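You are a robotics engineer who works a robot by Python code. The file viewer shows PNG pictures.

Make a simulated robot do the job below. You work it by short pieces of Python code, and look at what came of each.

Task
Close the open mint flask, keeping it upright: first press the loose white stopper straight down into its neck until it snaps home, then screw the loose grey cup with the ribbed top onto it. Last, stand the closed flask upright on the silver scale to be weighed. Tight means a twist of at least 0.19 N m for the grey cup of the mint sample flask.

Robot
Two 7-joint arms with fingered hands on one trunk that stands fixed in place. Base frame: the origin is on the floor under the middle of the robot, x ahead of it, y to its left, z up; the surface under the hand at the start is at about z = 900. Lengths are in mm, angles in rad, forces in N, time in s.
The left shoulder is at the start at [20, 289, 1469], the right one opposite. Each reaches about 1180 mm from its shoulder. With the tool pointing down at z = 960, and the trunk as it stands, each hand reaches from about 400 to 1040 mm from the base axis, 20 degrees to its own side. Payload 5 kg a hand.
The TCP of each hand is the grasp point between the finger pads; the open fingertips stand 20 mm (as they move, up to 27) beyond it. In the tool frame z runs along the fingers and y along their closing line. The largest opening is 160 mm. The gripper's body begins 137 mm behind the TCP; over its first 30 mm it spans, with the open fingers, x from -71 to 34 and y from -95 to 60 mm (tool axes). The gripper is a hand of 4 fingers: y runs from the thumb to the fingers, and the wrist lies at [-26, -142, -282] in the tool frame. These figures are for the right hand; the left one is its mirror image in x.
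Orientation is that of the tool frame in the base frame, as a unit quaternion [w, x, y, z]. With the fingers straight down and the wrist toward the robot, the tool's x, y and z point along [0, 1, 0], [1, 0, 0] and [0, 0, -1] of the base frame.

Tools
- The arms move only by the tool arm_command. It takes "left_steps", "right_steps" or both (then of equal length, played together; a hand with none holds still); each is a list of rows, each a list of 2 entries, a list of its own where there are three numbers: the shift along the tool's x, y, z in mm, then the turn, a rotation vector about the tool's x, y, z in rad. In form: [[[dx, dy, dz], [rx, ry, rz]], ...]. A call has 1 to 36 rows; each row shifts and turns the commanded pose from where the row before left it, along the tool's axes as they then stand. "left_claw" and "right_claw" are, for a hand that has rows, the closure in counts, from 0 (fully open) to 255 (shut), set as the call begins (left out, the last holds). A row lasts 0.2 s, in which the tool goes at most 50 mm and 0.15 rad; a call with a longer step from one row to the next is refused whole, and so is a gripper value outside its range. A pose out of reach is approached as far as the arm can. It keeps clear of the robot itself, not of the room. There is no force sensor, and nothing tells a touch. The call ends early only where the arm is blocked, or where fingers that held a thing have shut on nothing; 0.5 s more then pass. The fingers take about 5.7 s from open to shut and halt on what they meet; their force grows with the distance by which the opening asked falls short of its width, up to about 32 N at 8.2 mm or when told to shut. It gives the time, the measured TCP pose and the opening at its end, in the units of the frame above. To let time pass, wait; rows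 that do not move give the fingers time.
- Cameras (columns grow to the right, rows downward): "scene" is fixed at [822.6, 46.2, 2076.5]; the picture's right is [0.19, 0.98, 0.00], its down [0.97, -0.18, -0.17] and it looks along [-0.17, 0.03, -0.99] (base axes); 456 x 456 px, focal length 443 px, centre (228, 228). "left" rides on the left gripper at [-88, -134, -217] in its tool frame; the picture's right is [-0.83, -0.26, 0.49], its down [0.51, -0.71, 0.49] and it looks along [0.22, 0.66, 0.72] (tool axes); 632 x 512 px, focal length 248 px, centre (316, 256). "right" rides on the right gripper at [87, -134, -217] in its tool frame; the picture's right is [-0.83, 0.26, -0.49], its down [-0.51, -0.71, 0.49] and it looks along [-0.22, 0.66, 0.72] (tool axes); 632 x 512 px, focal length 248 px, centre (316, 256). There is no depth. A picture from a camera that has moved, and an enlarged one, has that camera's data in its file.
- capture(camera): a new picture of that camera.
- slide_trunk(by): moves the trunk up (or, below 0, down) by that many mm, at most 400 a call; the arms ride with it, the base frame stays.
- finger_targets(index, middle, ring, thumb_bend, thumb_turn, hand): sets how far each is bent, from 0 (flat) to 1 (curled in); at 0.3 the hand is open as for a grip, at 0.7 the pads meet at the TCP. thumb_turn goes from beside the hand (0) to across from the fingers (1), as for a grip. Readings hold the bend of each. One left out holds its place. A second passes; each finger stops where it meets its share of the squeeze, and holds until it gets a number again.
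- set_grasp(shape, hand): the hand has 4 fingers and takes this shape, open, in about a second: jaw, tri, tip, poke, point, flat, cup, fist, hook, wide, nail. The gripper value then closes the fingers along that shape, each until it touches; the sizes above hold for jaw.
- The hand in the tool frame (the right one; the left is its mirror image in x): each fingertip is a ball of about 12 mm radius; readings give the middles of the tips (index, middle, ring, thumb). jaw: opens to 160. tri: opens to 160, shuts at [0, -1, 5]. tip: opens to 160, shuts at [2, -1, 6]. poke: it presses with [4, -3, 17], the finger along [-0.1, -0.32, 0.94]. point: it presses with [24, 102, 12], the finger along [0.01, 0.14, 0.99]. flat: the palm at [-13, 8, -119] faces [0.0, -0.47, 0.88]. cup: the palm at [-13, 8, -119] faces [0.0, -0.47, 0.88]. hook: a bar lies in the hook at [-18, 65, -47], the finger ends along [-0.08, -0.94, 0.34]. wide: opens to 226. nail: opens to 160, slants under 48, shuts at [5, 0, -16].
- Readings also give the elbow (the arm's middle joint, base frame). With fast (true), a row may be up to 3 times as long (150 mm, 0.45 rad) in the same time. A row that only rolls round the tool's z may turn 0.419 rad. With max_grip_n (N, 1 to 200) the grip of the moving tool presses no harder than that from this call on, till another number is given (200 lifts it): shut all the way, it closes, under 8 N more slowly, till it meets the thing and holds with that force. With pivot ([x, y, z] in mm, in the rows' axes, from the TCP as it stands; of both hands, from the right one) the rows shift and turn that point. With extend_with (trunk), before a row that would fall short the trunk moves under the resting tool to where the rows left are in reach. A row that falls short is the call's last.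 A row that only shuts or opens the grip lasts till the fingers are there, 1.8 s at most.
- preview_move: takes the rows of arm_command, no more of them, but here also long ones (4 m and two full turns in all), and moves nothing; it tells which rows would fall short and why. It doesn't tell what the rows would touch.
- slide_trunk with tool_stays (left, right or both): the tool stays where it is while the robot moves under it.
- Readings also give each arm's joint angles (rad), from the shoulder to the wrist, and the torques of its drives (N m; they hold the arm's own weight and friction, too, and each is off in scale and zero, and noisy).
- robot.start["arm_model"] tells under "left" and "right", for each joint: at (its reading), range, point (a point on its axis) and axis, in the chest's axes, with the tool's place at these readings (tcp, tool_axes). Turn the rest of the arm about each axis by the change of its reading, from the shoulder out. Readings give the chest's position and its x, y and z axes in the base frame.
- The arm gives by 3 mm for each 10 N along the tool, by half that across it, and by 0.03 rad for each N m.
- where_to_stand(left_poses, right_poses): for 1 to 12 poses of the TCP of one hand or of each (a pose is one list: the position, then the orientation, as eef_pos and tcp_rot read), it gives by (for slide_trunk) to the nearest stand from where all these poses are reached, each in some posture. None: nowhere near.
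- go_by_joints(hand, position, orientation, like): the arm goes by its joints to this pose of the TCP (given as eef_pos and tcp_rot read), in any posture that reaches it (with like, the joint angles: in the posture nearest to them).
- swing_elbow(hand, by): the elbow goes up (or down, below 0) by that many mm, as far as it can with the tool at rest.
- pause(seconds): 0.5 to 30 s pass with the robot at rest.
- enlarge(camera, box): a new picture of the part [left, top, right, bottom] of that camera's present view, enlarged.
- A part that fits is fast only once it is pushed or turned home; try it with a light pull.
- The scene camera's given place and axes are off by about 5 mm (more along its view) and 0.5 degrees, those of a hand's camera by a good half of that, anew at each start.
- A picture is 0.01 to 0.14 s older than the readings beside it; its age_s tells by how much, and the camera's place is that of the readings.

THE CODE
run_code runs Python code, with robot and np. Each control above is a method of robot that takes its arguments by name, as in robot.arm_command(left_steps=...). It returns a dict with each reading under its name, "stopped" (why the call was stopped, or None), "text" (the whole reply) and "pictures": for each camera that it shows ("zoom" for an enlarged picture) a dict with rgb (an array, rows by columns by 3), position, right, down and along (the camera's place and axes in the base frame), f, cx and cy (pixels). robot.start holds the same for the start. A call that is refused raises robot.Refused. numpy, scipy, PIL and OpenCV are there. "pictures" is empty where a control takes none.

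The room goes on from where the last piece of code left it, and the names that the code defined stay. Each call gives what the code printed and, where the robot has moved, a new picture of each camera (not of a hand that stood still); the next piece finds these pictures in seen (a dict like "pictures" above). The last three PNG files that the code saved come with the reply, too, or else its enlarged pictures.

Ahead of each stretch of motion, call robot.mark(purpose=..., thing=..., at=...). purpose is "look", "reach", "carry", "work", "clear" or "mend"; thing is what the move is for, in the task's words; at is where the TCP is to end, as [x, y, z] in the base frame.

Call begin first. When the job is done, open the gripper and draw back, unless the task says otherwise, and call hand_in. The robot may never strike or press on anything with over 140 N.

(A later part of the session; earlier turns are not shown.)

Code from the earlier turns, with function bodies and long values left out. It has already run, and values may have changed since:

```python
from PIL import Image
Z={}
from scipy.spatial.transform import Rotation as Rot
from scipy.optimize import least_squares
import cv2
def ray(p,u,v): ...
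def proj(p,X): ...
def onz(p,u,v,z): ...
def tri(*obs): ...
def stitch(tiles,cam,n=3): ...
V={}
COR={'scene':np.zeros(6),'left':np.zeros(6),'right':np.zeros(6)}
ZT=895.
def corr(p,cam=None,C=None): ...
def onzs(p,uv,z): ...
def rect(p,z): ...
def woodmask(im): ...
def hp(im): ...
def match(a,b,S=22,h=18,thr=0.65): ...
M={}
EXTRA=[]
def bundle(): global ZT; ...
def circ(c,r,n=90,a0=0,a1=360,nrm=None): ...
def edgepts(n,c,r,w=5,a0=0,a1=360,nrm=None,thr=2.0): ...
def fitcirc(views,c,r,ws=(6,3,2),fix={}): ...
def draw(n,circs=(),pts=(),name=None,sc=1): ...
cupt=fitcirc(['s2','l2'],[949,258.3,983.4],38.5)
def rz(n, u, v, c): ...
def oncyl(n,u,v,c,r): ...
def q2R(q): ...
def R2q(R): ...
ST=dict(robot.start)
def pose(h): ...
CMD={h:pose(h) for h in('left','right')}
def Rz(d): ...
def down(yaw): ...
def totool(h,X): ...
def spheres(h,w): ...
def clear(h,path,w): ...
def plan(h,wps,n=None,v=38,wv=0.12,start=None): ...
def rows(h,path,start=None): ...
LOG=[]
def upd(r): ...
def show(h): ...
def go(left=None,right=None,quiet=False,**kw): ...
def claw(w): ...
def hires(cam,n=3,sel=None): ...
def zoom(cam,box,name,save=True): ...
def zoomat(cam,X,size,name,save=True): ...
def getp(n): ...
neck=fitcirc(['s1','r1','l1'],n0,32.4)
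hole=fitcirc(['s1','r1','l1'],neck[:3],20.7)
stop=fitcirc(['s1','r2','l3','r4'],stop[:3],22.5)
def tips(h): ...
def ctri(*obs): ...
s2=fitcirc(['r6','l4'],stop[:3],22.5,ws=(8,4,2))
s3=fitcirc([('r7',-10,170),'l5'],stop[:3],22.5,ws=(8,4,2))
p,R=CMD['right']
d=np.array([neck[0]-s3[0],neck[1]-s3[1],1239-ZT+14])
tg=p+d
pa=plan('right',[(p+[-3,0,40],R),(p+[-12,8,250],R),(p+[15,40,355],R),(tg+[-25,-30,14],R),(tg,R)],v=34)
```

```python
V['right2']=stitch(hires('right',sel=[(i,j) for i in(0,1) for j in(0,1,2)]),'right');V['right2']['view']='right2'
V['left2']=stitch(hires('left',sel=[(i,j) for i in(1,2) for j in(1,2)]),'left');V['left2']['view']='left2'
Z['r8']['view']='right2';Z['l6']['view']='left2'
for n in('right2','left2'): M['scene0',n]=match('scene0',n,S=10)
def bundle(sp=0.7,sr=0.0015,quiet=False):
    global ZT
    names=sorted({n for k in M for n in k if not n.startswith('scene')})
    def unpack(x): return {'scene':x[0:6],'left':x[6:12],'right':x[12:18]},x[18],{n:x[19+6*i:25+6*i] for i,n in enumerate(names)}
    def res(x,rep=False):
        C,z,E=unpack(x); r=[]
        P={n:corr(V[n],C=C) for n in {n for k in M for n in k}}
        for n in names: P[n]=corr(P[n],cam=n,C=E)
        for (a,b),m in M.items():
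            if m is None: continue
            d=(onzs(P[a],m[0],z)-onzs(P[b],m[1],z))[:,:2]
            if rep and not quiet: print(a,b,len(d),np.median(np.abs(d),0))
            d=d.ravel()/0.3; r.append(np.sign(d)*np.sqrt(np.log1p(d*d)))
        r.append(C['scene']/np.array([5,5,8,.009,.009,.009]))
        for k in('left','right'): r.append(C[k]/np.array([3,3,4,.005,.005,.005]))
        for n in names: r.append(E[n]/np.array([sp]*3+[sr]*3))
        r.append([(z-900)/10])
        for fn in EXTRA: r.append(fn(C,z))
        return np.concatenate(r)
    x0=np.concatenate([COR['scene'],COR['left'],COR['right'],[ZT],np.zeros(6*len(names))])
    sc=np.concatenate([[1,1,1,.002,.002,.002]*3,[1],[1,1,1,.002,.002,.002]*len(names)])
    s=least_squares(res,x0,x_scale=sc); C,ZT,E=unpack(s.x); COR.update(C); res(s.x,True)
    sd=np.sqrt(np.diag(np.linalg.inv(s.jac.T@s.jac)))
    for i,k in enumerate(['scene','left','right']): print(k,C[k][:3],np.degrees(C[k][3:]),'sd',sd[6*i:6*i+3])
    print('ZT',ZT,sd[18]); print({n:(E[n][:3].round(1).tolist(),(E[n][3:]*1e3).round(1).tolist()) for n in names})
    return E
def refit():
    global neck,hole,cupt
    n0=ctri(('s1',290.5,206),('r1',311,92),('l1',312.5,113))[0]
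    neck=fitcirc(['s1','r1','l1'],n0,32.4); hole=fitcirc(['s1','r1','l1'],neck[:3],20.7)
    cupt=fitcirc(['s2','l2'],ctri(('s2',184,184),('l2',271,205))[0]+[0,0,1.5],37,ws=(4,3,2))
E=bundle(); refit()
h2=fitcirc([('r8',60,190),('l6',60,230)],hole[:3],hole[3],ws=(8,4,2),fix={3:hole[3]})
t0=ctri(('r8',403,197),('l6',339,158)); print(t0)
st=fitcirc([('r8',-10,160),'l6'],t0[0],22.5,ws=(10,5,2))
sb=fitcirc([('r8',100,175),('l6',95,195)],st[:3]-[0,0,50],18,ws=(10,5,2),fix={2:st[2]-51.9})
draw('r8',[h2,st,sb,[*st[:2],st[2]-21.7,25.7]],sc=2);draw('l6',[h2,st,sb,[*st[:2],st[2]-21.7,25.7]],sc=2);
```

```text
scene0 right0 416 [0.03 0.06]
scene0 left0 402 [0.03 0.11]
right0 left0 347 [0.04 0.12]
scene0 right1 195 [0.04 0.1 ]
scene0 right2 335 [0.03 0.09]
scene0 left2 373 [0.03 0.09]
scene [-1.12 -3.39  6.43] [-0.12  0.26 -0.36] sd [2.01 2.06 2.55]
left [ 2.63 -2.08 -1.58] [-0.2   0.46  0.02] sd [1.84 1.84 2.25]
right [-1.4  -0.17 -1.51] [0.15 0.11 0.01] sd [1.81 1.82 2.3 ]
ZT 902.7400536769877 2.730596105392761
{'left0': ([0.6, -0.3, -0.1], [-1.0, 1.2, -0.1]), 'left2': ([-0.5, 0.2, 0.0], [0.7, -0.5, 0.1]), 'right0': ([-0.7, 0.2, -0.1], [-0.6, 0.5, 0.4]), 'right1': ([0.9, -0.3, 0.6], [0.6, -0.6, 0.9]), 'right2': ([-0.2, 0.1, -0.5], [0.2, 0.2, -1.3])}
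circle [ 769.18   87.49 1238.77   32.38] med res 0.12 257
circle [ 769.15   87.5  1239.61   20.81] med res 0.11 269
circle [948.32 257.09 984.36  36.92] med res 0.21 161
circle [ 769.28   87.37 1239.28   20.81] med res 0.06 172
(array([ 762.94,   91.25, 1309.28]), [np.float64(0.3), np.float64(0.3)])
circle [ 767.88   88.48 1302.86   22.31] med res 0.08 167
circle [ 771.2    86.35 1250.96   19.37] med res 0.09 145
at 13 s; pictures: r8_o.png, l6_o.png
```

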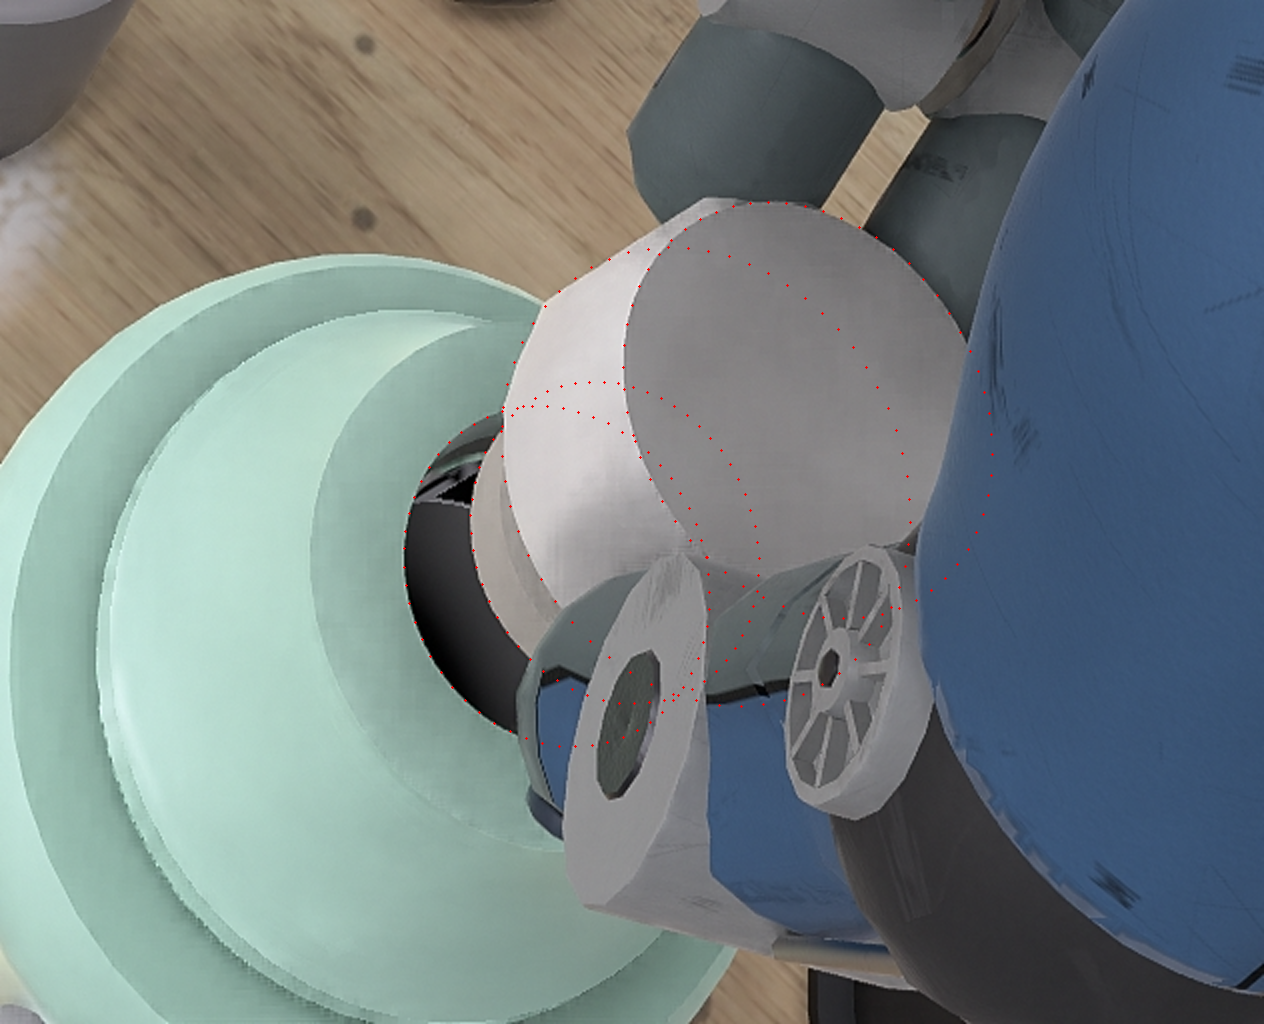

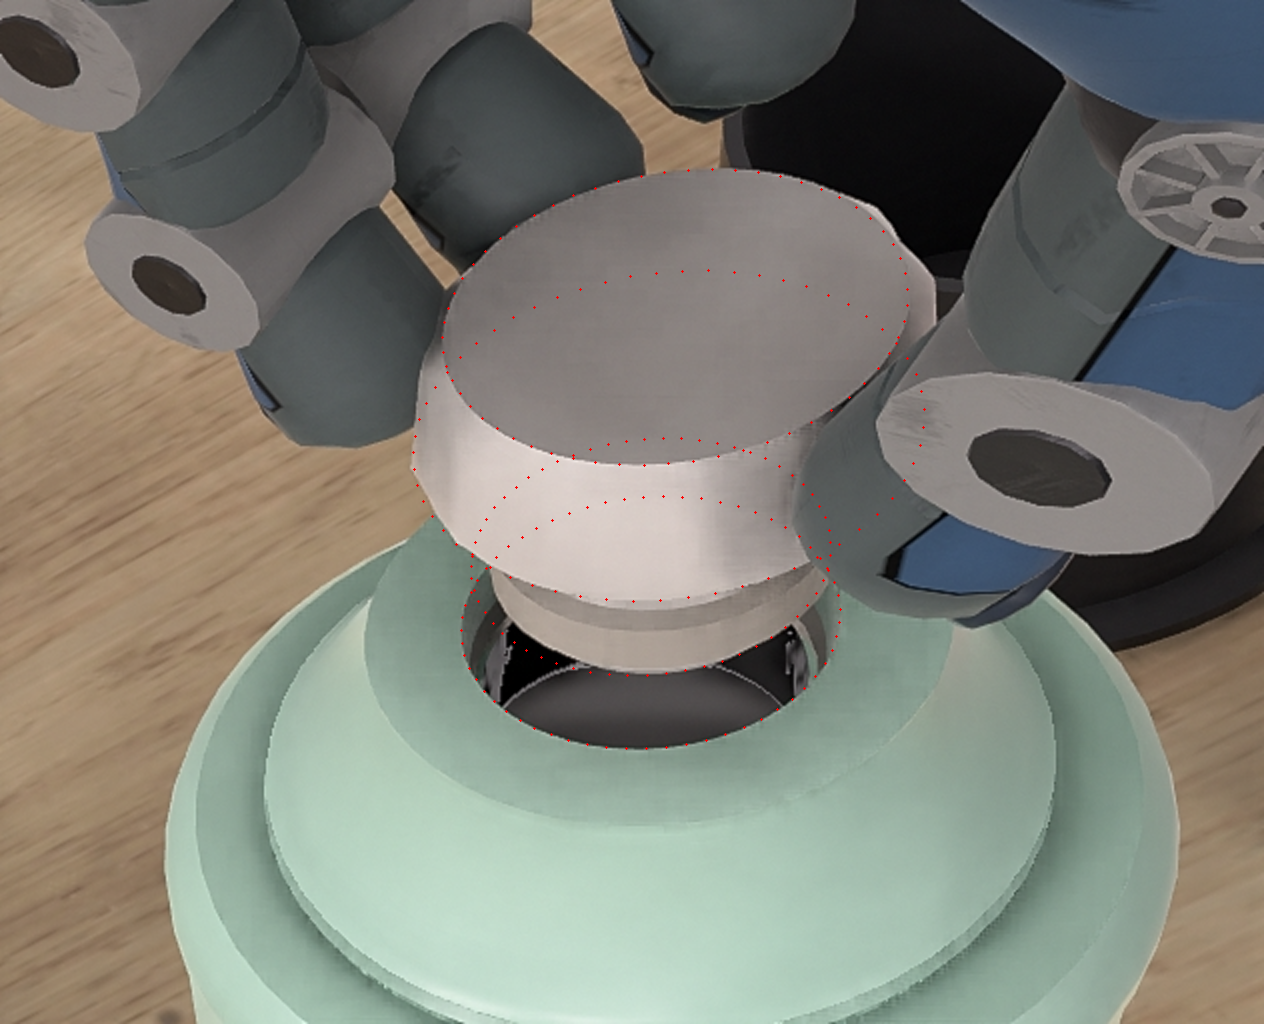

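```python
p,R=CMD['right']; HOV=p.copy()
pa=plan('right',[(p+[1.3,-1.1,-9],R),(p+[1.3,-1.1,-30],R)],n=7)
r=go(right=pa)
def look_stopper(k,guess):
    zoomat('right',[*neck[:2],1250],100,'r%d'%k); zoomat('left',[*neck[:2],1250],90,'l%d'%k)
    Z['l%d'%k]['view']='left2'
    reg('r%d'%k,[(neck[:3],neck[3],60,200)]); reg('l%d'%k,[(neck[:3],neck[3],70,200)])
    st=fitcirc([('r%d'%k,-10,160),'l%d'%k],guess,22.4,ws=(14,8,4,2))
    draw('r%d'%k,[neck,st]);draw('l%d'%k,[neck,st]); print('top above neck',st[2]-hole[2],'offset',st[:2]-hole[:2]); return st
def reg(n,cs,ws=(10,5,2)):
    # shift a zoom's principal point so that known circles fit
    for w in ws:
        D=[(edgepts(n,c,r,w,a0,a1,thr=1.0),c,r) for c,r,a0,a1 in cs]; p=getp(n)
        f=lambda x: np.concatenate([np.linalg.norm(onzs(p,e-x,c[2])[:,:2]-np.array(c[:2]),axis=1)-r for e,c,r in D])
        s=least_squares(f,[0,0],loss='cauchy',f_scale=0.2); Z[n]['cx']+=s.x[0]; Z[n]['cy']+=s.x[1]
        if w==ws[0]: print(n,'shift',s.x,end=' ')
    print('res',np.median(np.abs(s.fun)).round(2))
st=look_stopper(9,[*hole[:2],1273.5])
```

```text
right pos [ 767.    92.  1268.9] err [-2.61 -1.23  1.25] roterr(deg) [-0.09  0.07 -0.01] w 37.1 
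  tips [[11.6, 30.6, 6.8], [-20.7, 29.9, 6.6], [-47.6, 24.8, 0.2], [0.5, -34.1, 4.4]] bend [0.6, 0.61, 0.64, 0.6, 1.0] 
  q [2.475, -0.379, 0.283, 1.457, -0.04, -0.293, 0.232] tau [29.17, 20.04, -5.14, -18.84, 0.11, 4.74, -0.04] elbow [300.6, -114.2, 1771.7] chest [11.0, 4.4, 1469.2]
r9 shift [-0.48  1.38] res 0.05
l9 shift [-7.1   5.82] res 0.07
circle [ 768.98   86.98 1273.95   22.39] med res 0.11 169
top above neck 34.34307637115353 offset [-0.16 -0.53]
at 14 s; pictures: scene, right, l9.png, r9_o.png, l9_o.png
```

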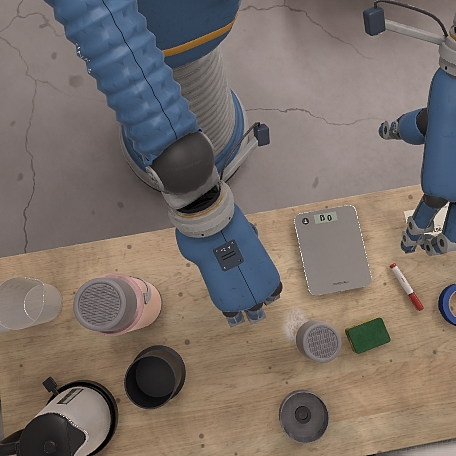

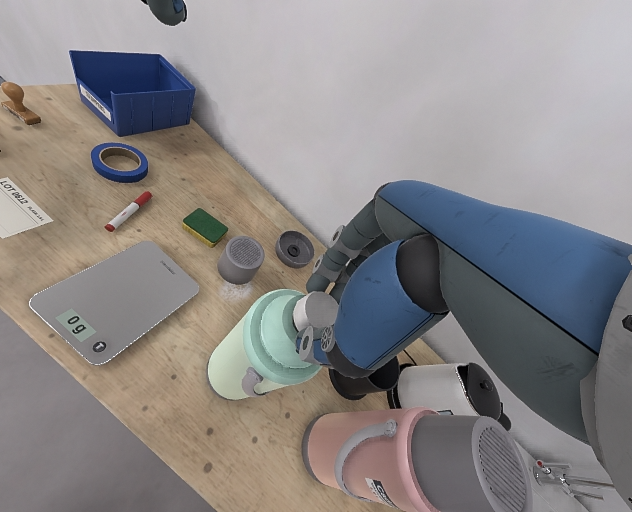

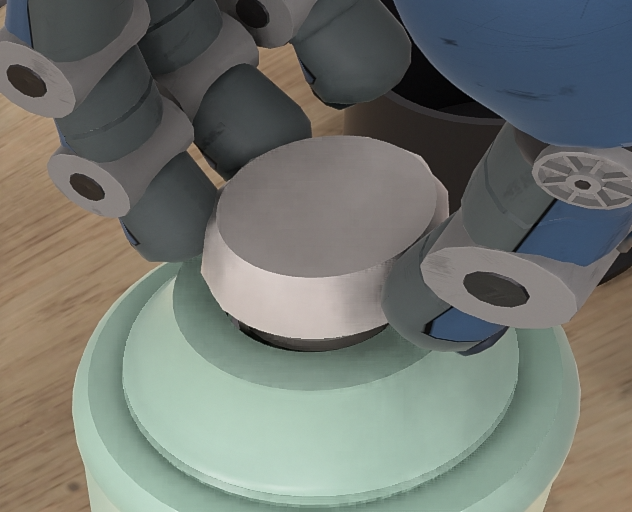

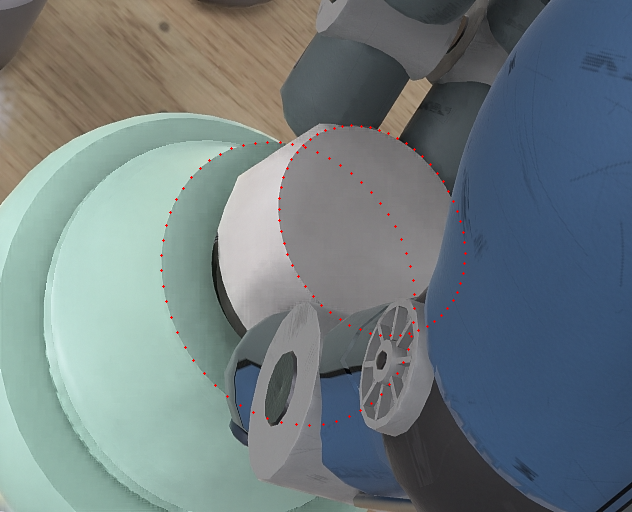

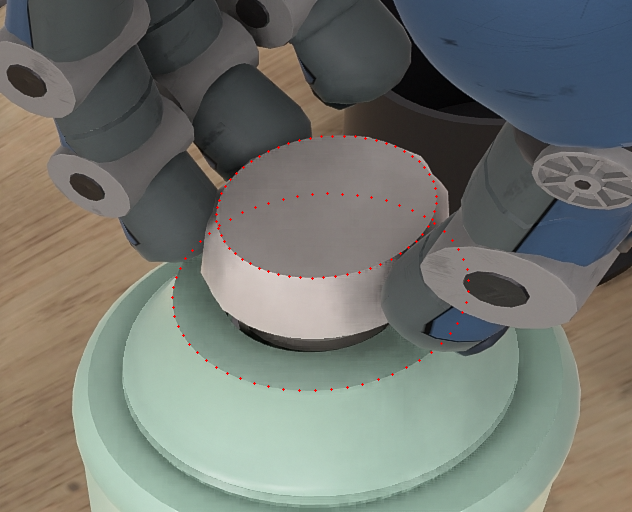

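```python
p,R=CMD['right']; P9=p.copy()
robot.mark(purpose='work',thing='white stopper',at=(p-[0,0,14]).round().tolist())
pa=plan('right',[(p+[0,0.3,-19],R)],n=7)
r=go(right=pa,right_claw=claw(26),max_grip_n=32)
st=look_stopper(10,[*hole[:2],st[2]+ST['right_eef_pos'][2]-1268.9+1])
```

```text
right pos [ 770.4   93.9 1267.4] err [ 0.79  0.37 18.75] roterr(deg) [-0.25  0.04 -0.01] w 38.1 
  tips [[9.8, 31.2, 7.2], [-20.7, 29.9, 6.6], [-47.6, 24.8, 0.2], [0.1, -33.2, 3.8]] bend [0.6, 0.61, 0.64, 0.59, 1.0] 
  q [2.454, -0.386, 0.276, 1.433, -0.042, -0.3, 0.232] tau [17.23, 12.46, -5.86, -8.18, -0.22, 1.48, -0.52] elbow [308.1, -109.3, 1766.9] chest [6.6, 3.8, 1468.3]
r10 shift [ 2.14 -2.07] res 0.05
l10 shift [-13.19  -5.48] res 0.07
circle [ 771.41   89.16 1270.85   22.04] med res 0.14 147
top above neck 31.237511961214977 offset [2.26 1.65]
at 16 s; pictures: scene, right, l10.png, r10_o.png, l10_o.png
```

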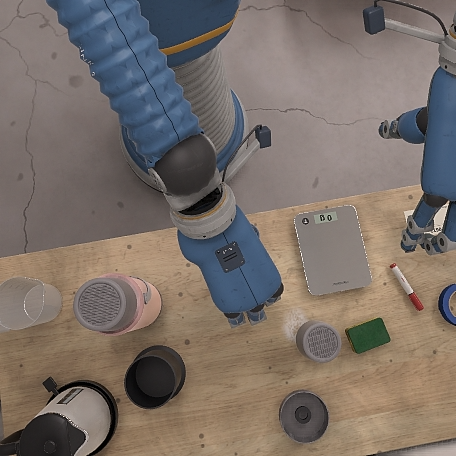

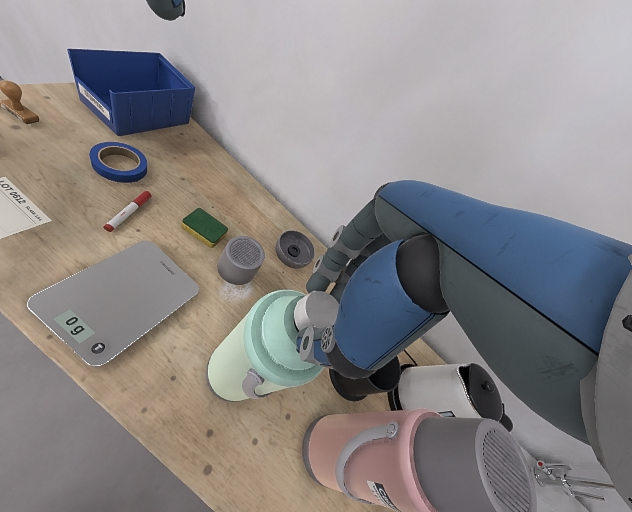

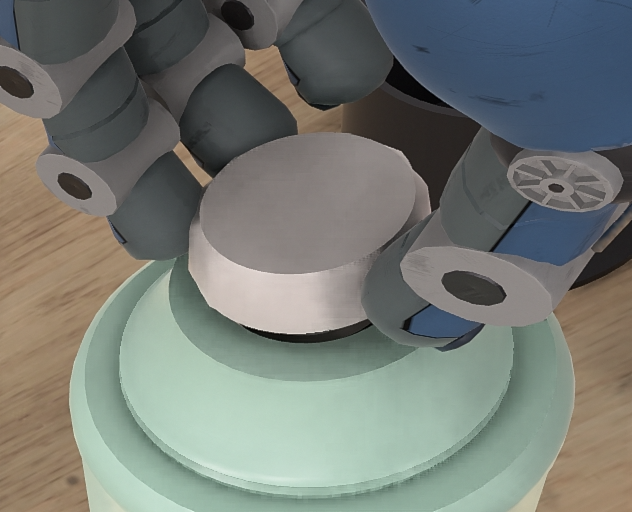

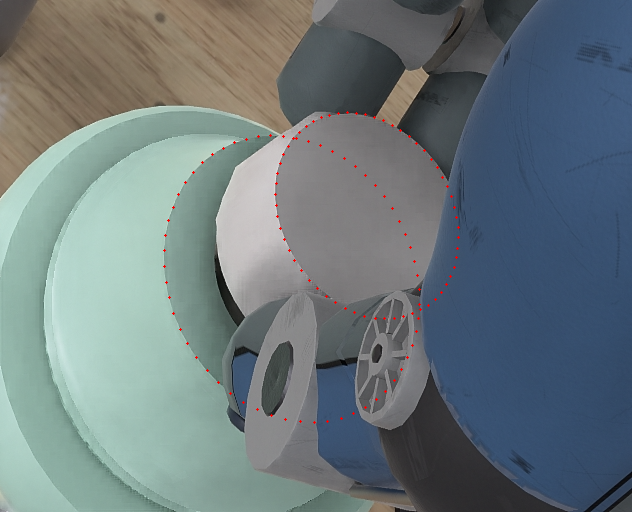

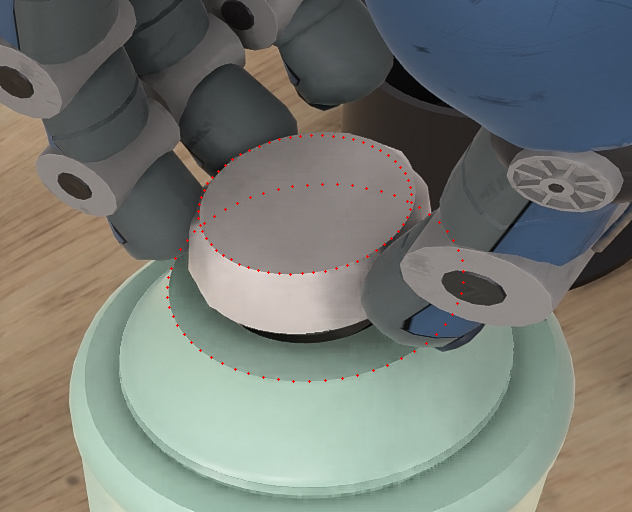

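```python
AM=robot.start['arm_model']
def fk(h,q,S=None):
    S=S or ST; m=AM[h]; R=np.eye(3); t=np.zeros(3); P=[];A=[]
    for i in range(7):
        a=np.array(m['axis'][i]); a=a/np.linalg.norm(a); c=np.array(m['point'][i]); P.append(R@c+t); A.append(R@a)
        Q=Rot.from_rotvec(a*(q[i]-m['at'][i])).as_matrix(); t=t+R@(c-Q@c); R=R@Q
    C=np.array(S['chest axes']).T; c0=np.array(S['chest position'])
    T=np.array(m['tool_axes']).T
    return C@(R@np.array(m['tcp'])+t)+c0,C@R@T,np.array(P)@C.T+c0,np.array(A)@C.T
def jac(h,q,S=None):
    p,R,P,A=fk(h,q,S); return np.vstack([np.cross(A,(p-P)/1000).T,A.T])
def force(h,ref,S=None,full=False):
    S=S or ST; J=jac(h,S[h+'_joint angles'],S); dt=np.array(S[h+'_joint torques'])-np.array(ref[h+'_joint torques'])
    J=J if full else J[:3]; w=np.array([1,1,1,1,3,3,3.])
    F=np.linalg.lstsq(J.T*w[:,None],dt*w,rcond=None)[0]; print('force by hand',F,'res',dt-J.T@F); return F
print(fk('right',ST['right_joint angles'])[0])
FREE=LOG[-3]
force('right',FREE,LOG[-2]);force('right',FREE);force('right',FREE,full=True)
def fittilt(views,c,r,ws=(6,3,2)):
    x=np.array([*c[:3],0,0],float)
    for w in ws:
        D=[]
        for v in views:
            v=(v,0,360) if isinstance(v,str) else v
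            D.append((getp(v[0]),edgepts(v[0],x[:3],r,w,v[1],v[2],nrm=x[3:])))
        def res(x):
            n=Rot.from_rotvec([x[3],x[4],0]).apply([0,0,1]); o=[]
            for p,e in D:
                d=onzs(p,e,0)-p['position']; X=p['position']+d*(((x[:3]-p['position'])@n)/(d@n))[:,None]; o.append(np.linalg.norm(X-x[:3],axis=1)-r)
            return np.concatenate(o)
        s=least_squares(res,x,loss='cauchy',f_scale=0.2,x_scale=[1,1,1,.03,.03]); x=s.x
    print('centre',x[:3],'tilt deg about x,y',np.degrees(x[3:]),np.median(np.abs(s.fun)).round(2)); return x
fittilt([('r9',-10,160),'l9'],[769,87,1274],22.45)
x=fittilt([('r10',-10,160),'l10'],st,22.45)
print(r['text'])
```

```text
[ 762.02   93.62 1271.8 ]
force by hand [ 1.4  -0.09 -1.6 ] res [ 0.37 -0.67 -0.23  0.33 -0.06  0.06  0.06]
force by hand [ -1.18  -2.15 -18.51] res [ 1.54 -3.31 -1.49  0.93 -0.04  0.17 -0.02]
force by hand [ -7.79  -0.1  -19.39  -2.04  -3.25  -2.51] res [ 0.25 -0.82 -0.95 -0.    0.44  0.   -0.35]
centre [ 768.95   87.02 1274.14] tilt deg about x,y [-1.05  1.04] 0.07
centre [ 771.28   88.85 1271.47] tilt deg about x,y [-2.36  2.02] 0.06
clock: 15.8
left_eef_pos: [688.8, 353.4, 1401.5]
left_tcp_rot: [0.0, 0.708, 0.707, -0.002]
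left_width: 159.7
left_shape: jaw
left_bend: [0.3, 0.3, 0.3, 0.3, 0.97]
left_fingertips: [[-10.6, 90.8, 5.3], [19.4, 91.5, 5.6], [48.7, 93.2, 0.8], [0.1, -93.3, 3.1]]
left_joint angles: [2.864, 0.14, -0.084, 1.866, -0.051, -0.344, -0.115]
left_joint torques: [25.12, -4.3, 1.7, -19.8, 0.43, 3.39, 0.24]
left_elbow: [174.3, 354.6, 1888.8]
right_eef_pos: [770.4, 93.9, 1267.4]
right_tcp_rot: [0.001, 0.595, 0.804, -0.002]
right_width: 38.1
right_shape: jaw
right_bend: [0.6, 0.61, 0.64, 0.59, 1.0]
right_fingertips: [[9.8, 31.2, 7.2], [-20.7, 29.9, 6.6], [-47.6, 24.8, 0.2], [0.1, -33.2, 3.8]]
right_joint angles: [2.454, -0.386, 0.276, 1.433, -0.042, -0.3, 0.232]
right_joint torques: [17.23, 12.46, -5.86, -8.18, -0.22, 1.48, -0.52]
right_elbow: [308.1, -109.3, 1766.9]
right joints allow a turn about the tool's z of: [0.0, -1.571]
trunk travel left (down, up): [-471.0, 219.0]
chest position: [6.6, 3.8, 1468.3]
chest axes: [[1.0, 0.0, -0.0047], [0.0, 1.0, -0.0025], [0.0047, 0.0025, 1.0]]
at 16 s; pictures: none, as the robot has not moved
```

```python
p,R=CMD['right']
pa=plan('right',[(p+[-3,-1.3,-2],R),(p+[-4.8,-2,-9],R)],n=6)
r=go(right=pa); force('right',FREE)
st=look_stopper(11,[*hole[:2],1274+ST['right_eef_pos'][2]-1268.9-0.5])
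x=fittilt([('r11',-10,160),'l11'],st,22.45)
```

```text
right pos [ 769.5   92.8 1266.2] err [ 4.69  1.27 26.55] roterr(deg) [ 0.1  -0.64 -0.01] w 39.1 
  tips [[10.5, 31.2, 7.2], [-19.4, 31.1, 6.4], [-47.6, 24.8, 0.2], [0.0, -31.7, 3.2]] bend [0.6, 0.61, 0.64, 0.59, 1.0] 
  q [2.461, -0.386, 0.276, 1.45, -0.04, -0.279, 0.232] tau [9.51, 8.83, -5.57, -1.38, -0.55, -1.96, -0.73] elbow [306.4, -111.8, 1767.0] chest [7.6, 3.5, 1469.6]
force by hand [ -7.39  -5.42 -27.08] res [ 1.4  -3.93 -1.79 -0.04 -0.11 -0.01  0.12]
r11 shift [1.44 1.  ] res 0.05
l11 shift [-10.93  -5.41] res 0.07
circle [ 771.24   88.77 1270.92   22.03] med res 0.15 145
top above neck 31.30413762334888 offset [2.09 1.26]
centre [ 771.07   88.46 1271.6 ] tilt deg about x,y [-2.64  1.97] 0.07
at 17 s; pictures: scene, l11.png, r11_o.png, l11_o.png
```

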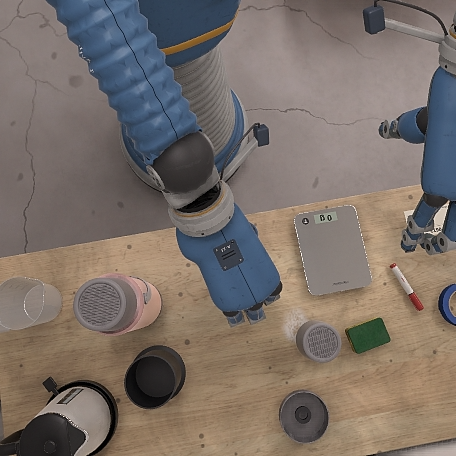

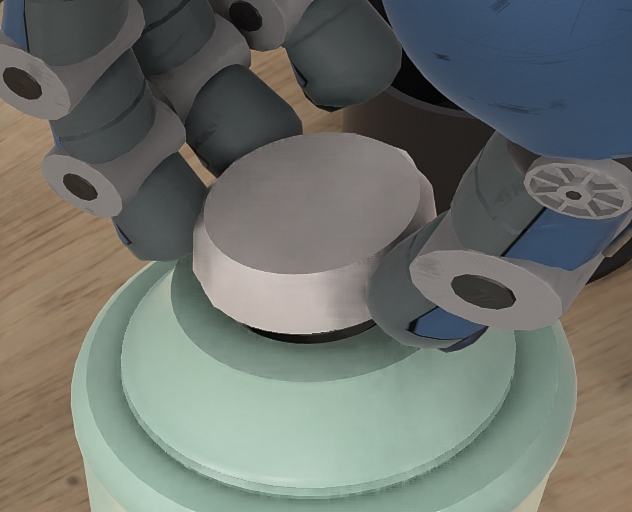

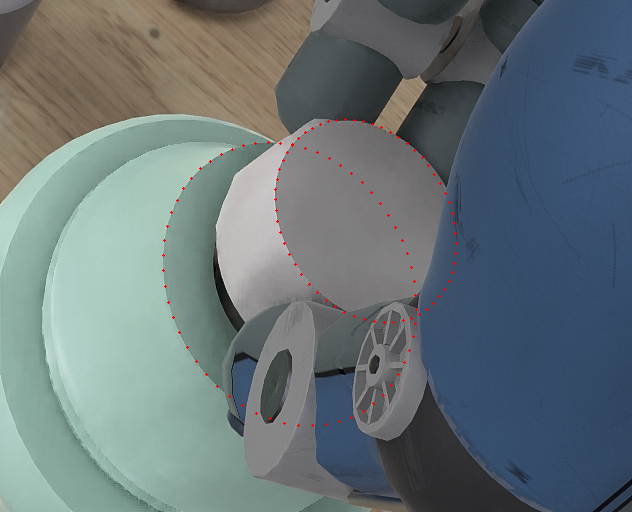

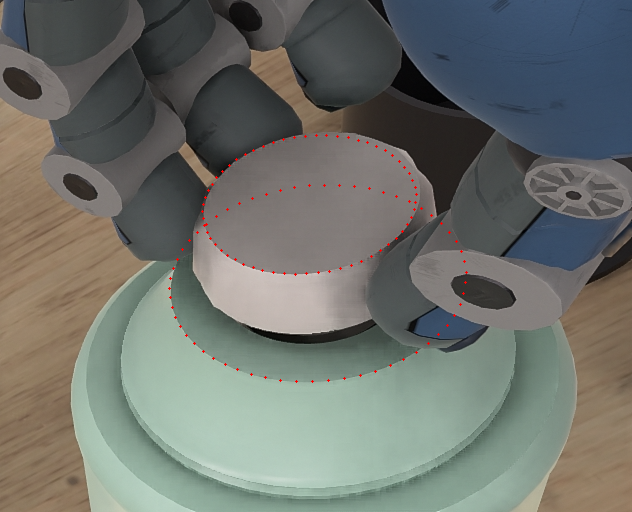

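```python
def oncylfar(n,u,v,c,r):
    o,d=ray(getp(n),u,v); e=o[:2]-c[:2]; a=d[:2]@d[:2]; b=e@d[:2]; t=(-b+np.sqrt(b*b-a*(e@e-r*r)))/a; return (o+t*d)[2]
print('neck wall depth',hole[2]-oncylfar('l1',312,95,hole,20.8),hole[2]-oncylfar('l1',312,123,hole,20.8),hole[2]-oncylfar('l6',322,329,hole,20.8))
c=np.array([767.9,88.5])
for rr in(18,19,20): print(rr,[round(1302.9-oncyl('l6',325,v/2,c,rr)[1],1) for v in(608,630,672)])
def crop(n,b,s): return cv2.resize(Z[n]['rgb'][b[1]:b[3],b[0]:b[2]],None,fx=s,fy=s,interpolation=cv2.INTER_CUBIC)
Image.fromarray(crop('l6',[200,230,450,400],4)).save('a.png')
Image.fromarray(crop('s1',[235,150,345,260],7)).save('b.png')
Image.fromarray(crop('r6',[130,220,330,430],4)).save('c.png')
```

```text
neck wall depth 16.09113510811244 37.190042033703094 38.19692834996226
18 [np.float64(33.7), np.float64(38.4), np.float64(47.6)]
19 [np.float64(32.4), np.float64(37.0), np.float64(46.1)]
20 [np.float64(31.0), np.float64(35.6), np.float64(44.7)]
at 17 s; pictures: a.png, b.png, c.png
```

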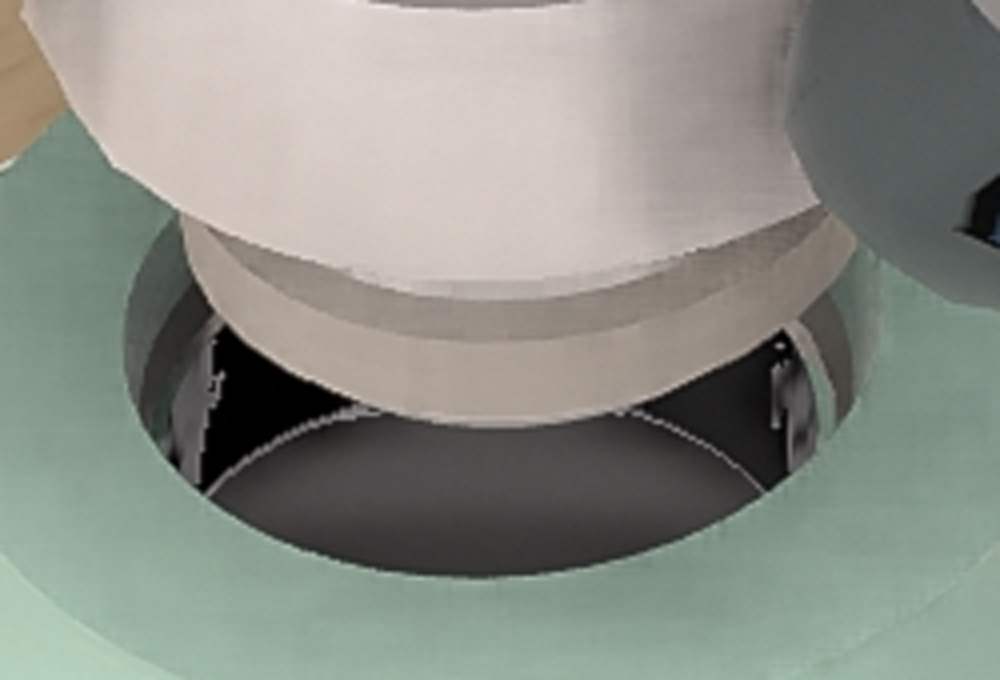

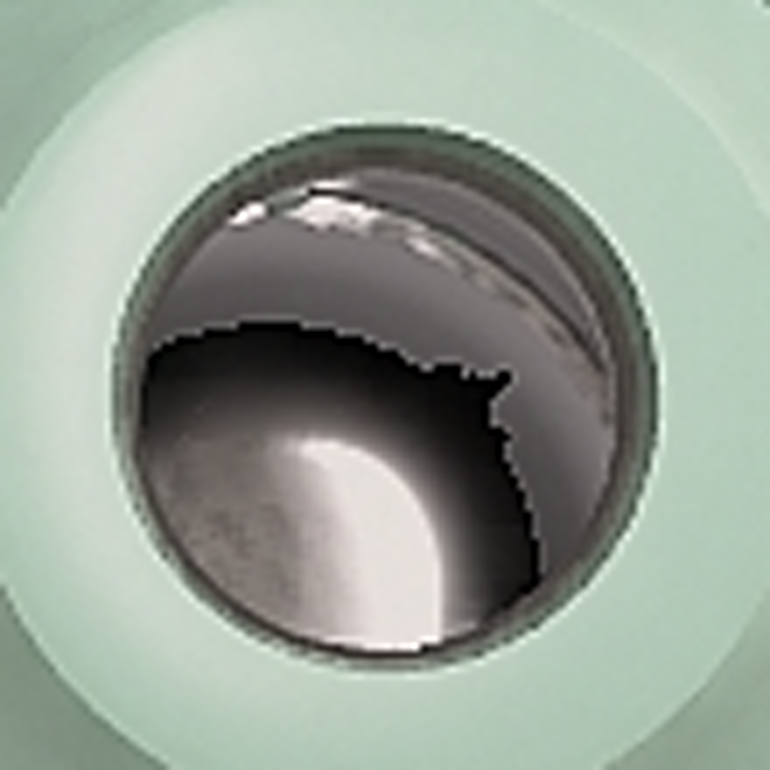

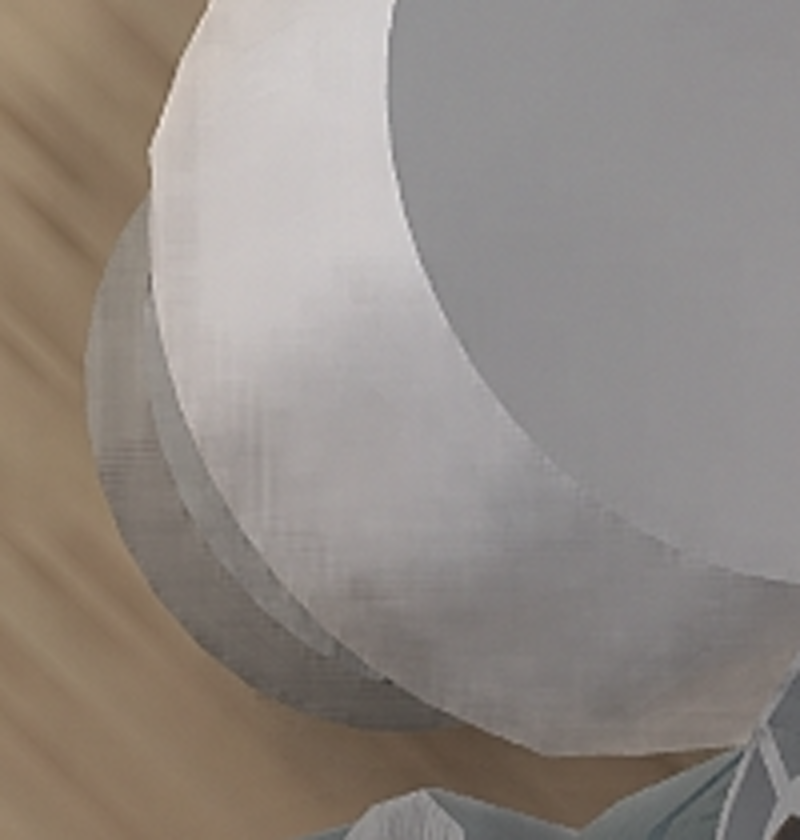

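```python
pa=plan('right',[(P9+[0,0.3,-2.5],R),(P9+[0,0.3,4.5],R)],n=8)
r=go(right=pa); force('right',FREE)
st=look_stopper(12,[*hole[:2],1274+ST['right_eef_pos'][2]-1268.9-0.5])
x=fittilt([('r12',-10,160),'l12'],st,22.45)
```

```text
right pos [ 768.4   92.2 1273.5] err [-1.21 -1.33  1.35] roterr(deg) [ 0.09 -0.07 -0.01] w 37.7 
  tips [[10.2, 30.2, 7.3], [-19.4, 31.1, 6.4], [-47.6, 24.8, 0.2], [0.1, -32.7, 3.9]] bend [0.6, 0.61, 0.64, 0.59, 1.0] 
  q [2.48, -0.377, 0.284, 1.456, -0.04, -0.3, 0.229] tau [29.06, 19.6, -4.65, -19.55, 0.03, 4.48, -0.12] elbow [295.8, -115.2, 1773.7] chest [11.3, 4.0, 1468.7]
force by hand [ 0.54  0.06 -1.26] res [ 0.18 -0.96 -0.12 -0.54 -0.2  -0.07 -0.04]
r12 shift [-0.78 -4.02] res 0.06
l12 shift [-11.4   -4.88] res 0.08
circle [ 770.     87.33 1280.07   21.9 ] med res 0.1 146
top above neck 40.46243356560285 offset [ 0.86 -0.18]
centre [ 770.4    86.81 1279.71] tilt deg about x,y [-0.56  2.12] 0.06
at 19 s; pictures: scene, right, l12.png, r12_o.png, l12_o.png
```

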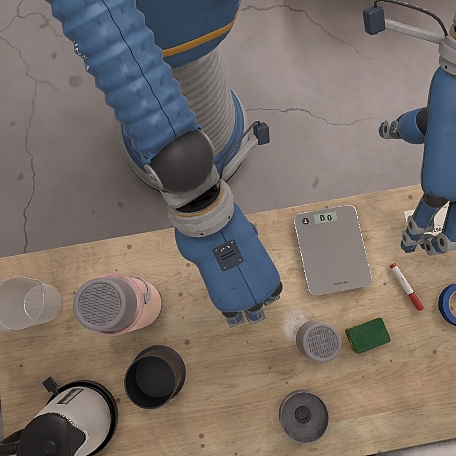

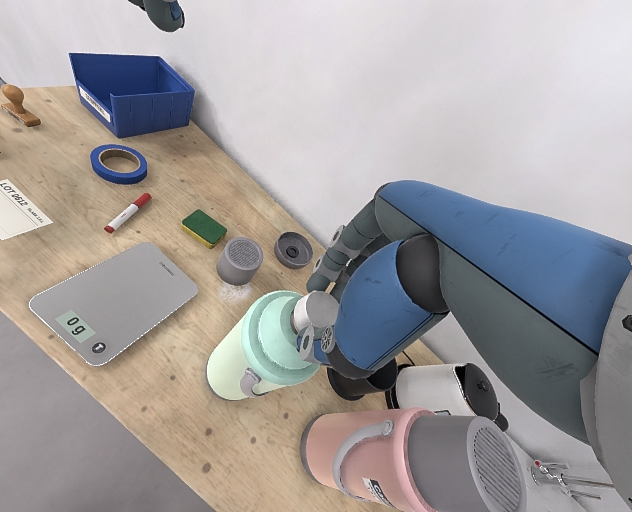

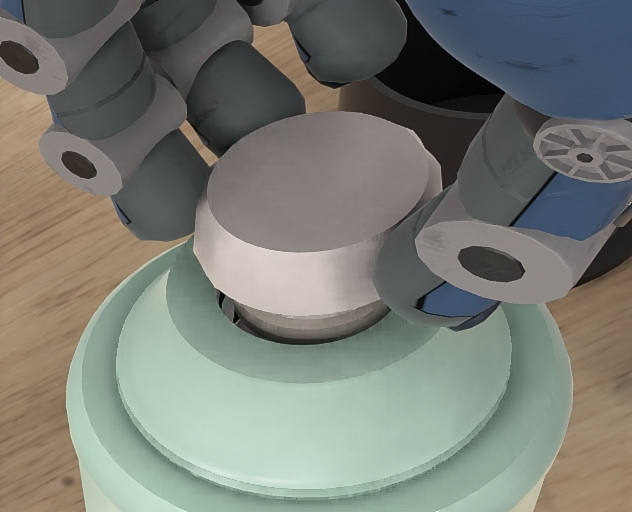

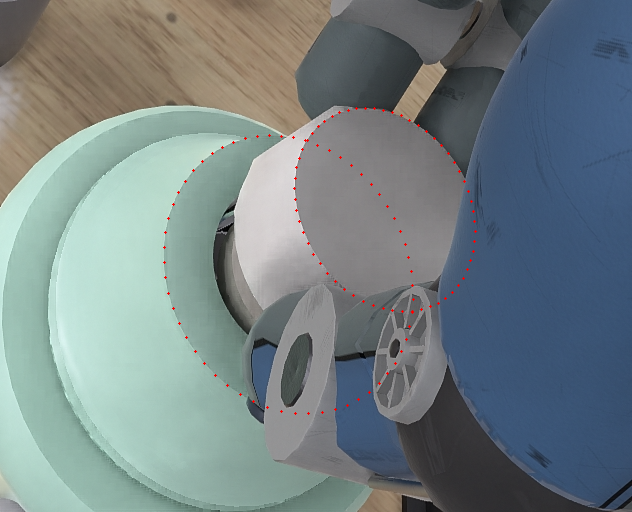

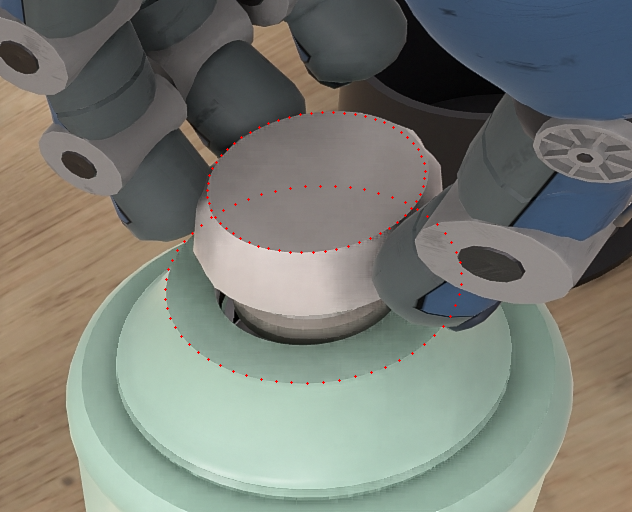

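```python
def about(pR,c,rv,shift=(0,0,0)):
    Q=Rot.from_rotvec(rv).as_matrix(); return np.array(c)+Q@(pR[0]-c)+shift,Q@pR[1]
p,R=about(CMD['right'],x[:3],[-x[3],-x[4],0],[hole[0]-x[0],hole[1]-x[1],0])
robot.mark(purpose='work',thing='white stopper',at=(p-[0,0,16]).round().tolist())
pa=plan('right',[(p+[0,0,19],R)],n=4); pa+=plan('right',[(p+[0,0,-11],R)],n=7,start=pa[-1])
r=go(right=pa); force('right',FREE)
st=look_stopper(13,[*hole[:2],1274+ST['right_eef_pos'][2]-1268.9])
x=fittilt([('r13',-10,160),'l13'],st,22.45)
```

```text
right pos [ 766.8   93.7 1266.2] err [-1.84 -0.6   5.01] roterr(deg) [ 0.   -0.01 -0.01] w 37.7 
  tips [[9.8, 32.0, 6.7], [-19.9, 31.0, 7.3], [-47.6, 24.8, 0.2], [0.1, -32.7, 3.9]] bend [0.6, 0.61, 0.64, 0.59, 1.0] 
  q [2.489, -0.391, 0.279, 1.499, -0.035, -0.223, 0.239] tau [25.47, 17.17, -4.44, -15.45, 0.17, 3.54, -0.14] elbow [297.0, -111.5, 1774.5] chest [10.5, 3.2, 1469.0]
force by hand [-0.52  0.03 -6.58] res [ 0.72 -1.55 -0.65  0.45 -0.03  0.08  0.04]
r13 shift [0.62 4.71] res 0.05
l13 shift [-11.93  -4.15] res 0.08
circle [ 769.23   88.35 1272.71   22.22] med res 0.06 174
top above neck 33.09679019396049 offset [0.08 0.84]
centre [ 769.64   88.07 1272.1 ] tilt deg about x,y [0.62 0.41] 0.06
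at 21 s; pictures: scene, right, l13.png, r13_o.png, l13_o.png
```

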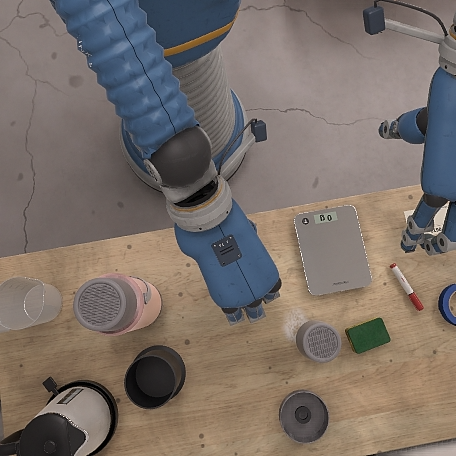

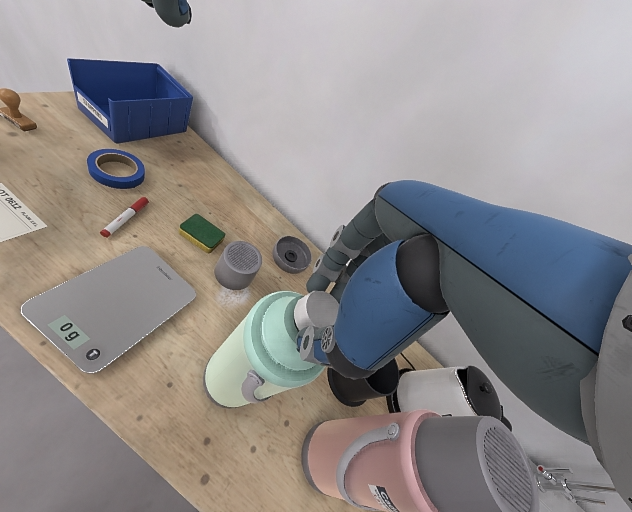

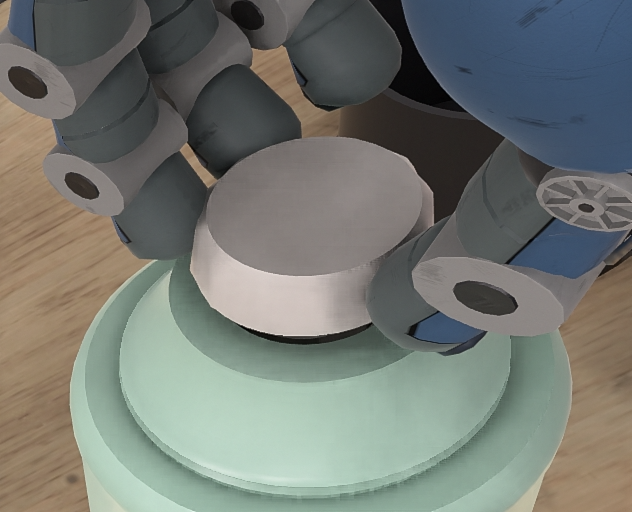

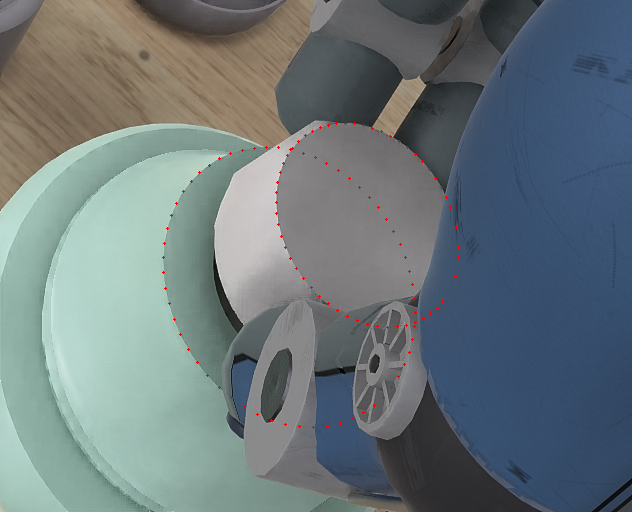

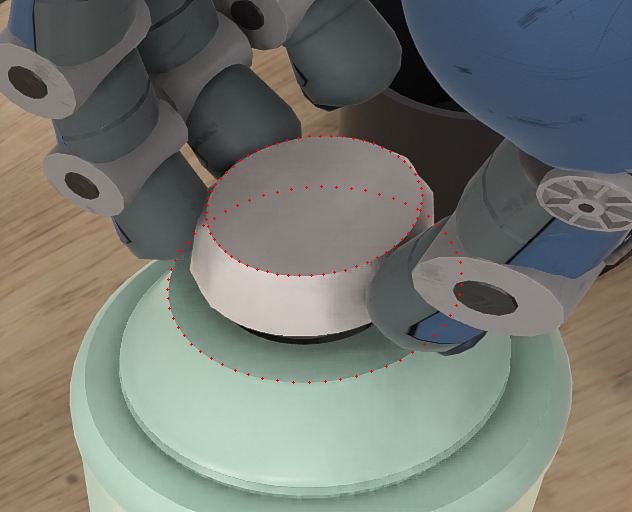

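```python
p,R=CMD['right']; P13=p.copy()
pa=plan('right',[(p+[-5,-3,-36],R)],n=9)
r=go(right=pa); force('right',FREE)
st=look_stopper(14,[*hole[:2],1274+ST['right_eef_pos'][2]-1268.9])
x=fittilt([('r14',-10,160),'l14'],st,22.45)
```

```text
right pos [ 768.1   92.9 1256.5] err [ 4.46  1.6  31.31] roterr(deg) [ 0.51 -1.24  0.09] w 39.2 
  tips [[10.0, 30.3, 7.5], [-19.9, 31.0, 6.2], [-47.6, 24.8, 0.2], [-0.2, -33.0, 3.6]] bend [0.6, 0.61, 0.64, 0.59, 1.0] 
  q [2.464, -0.4, 0.265, 1.506, -0.033, -0.175, 0.241] tau [6.08, 5.96, -5.08, 1.85, -0.45, -3.68, -0.76] elbow [301.3, -104.4, 1768.2] chest [4.6, 4.8, 1469.1]
force by hand [-10.18  -6.   -31.1 ] res [ 1.68 -5.09 -2.58 -0.27  0.07 -0.08  0.23]
r14 shift [-3.13  4.62] res 0.05
l14 shift [-6.65 -1.36] res 0.06
circle [ 769.71   87.6  1261.61   22.44] med res 0.06 172
top above neck 21.995409953511626 offset [0.56 0.09]
centre [ 769.72   87.59 1261.6 ] tilt deg about x,y [-0.12  0.06] 0.05
at 23 s; pictures: scene, right, l14.png, r14_o.png, l14_o.png
```

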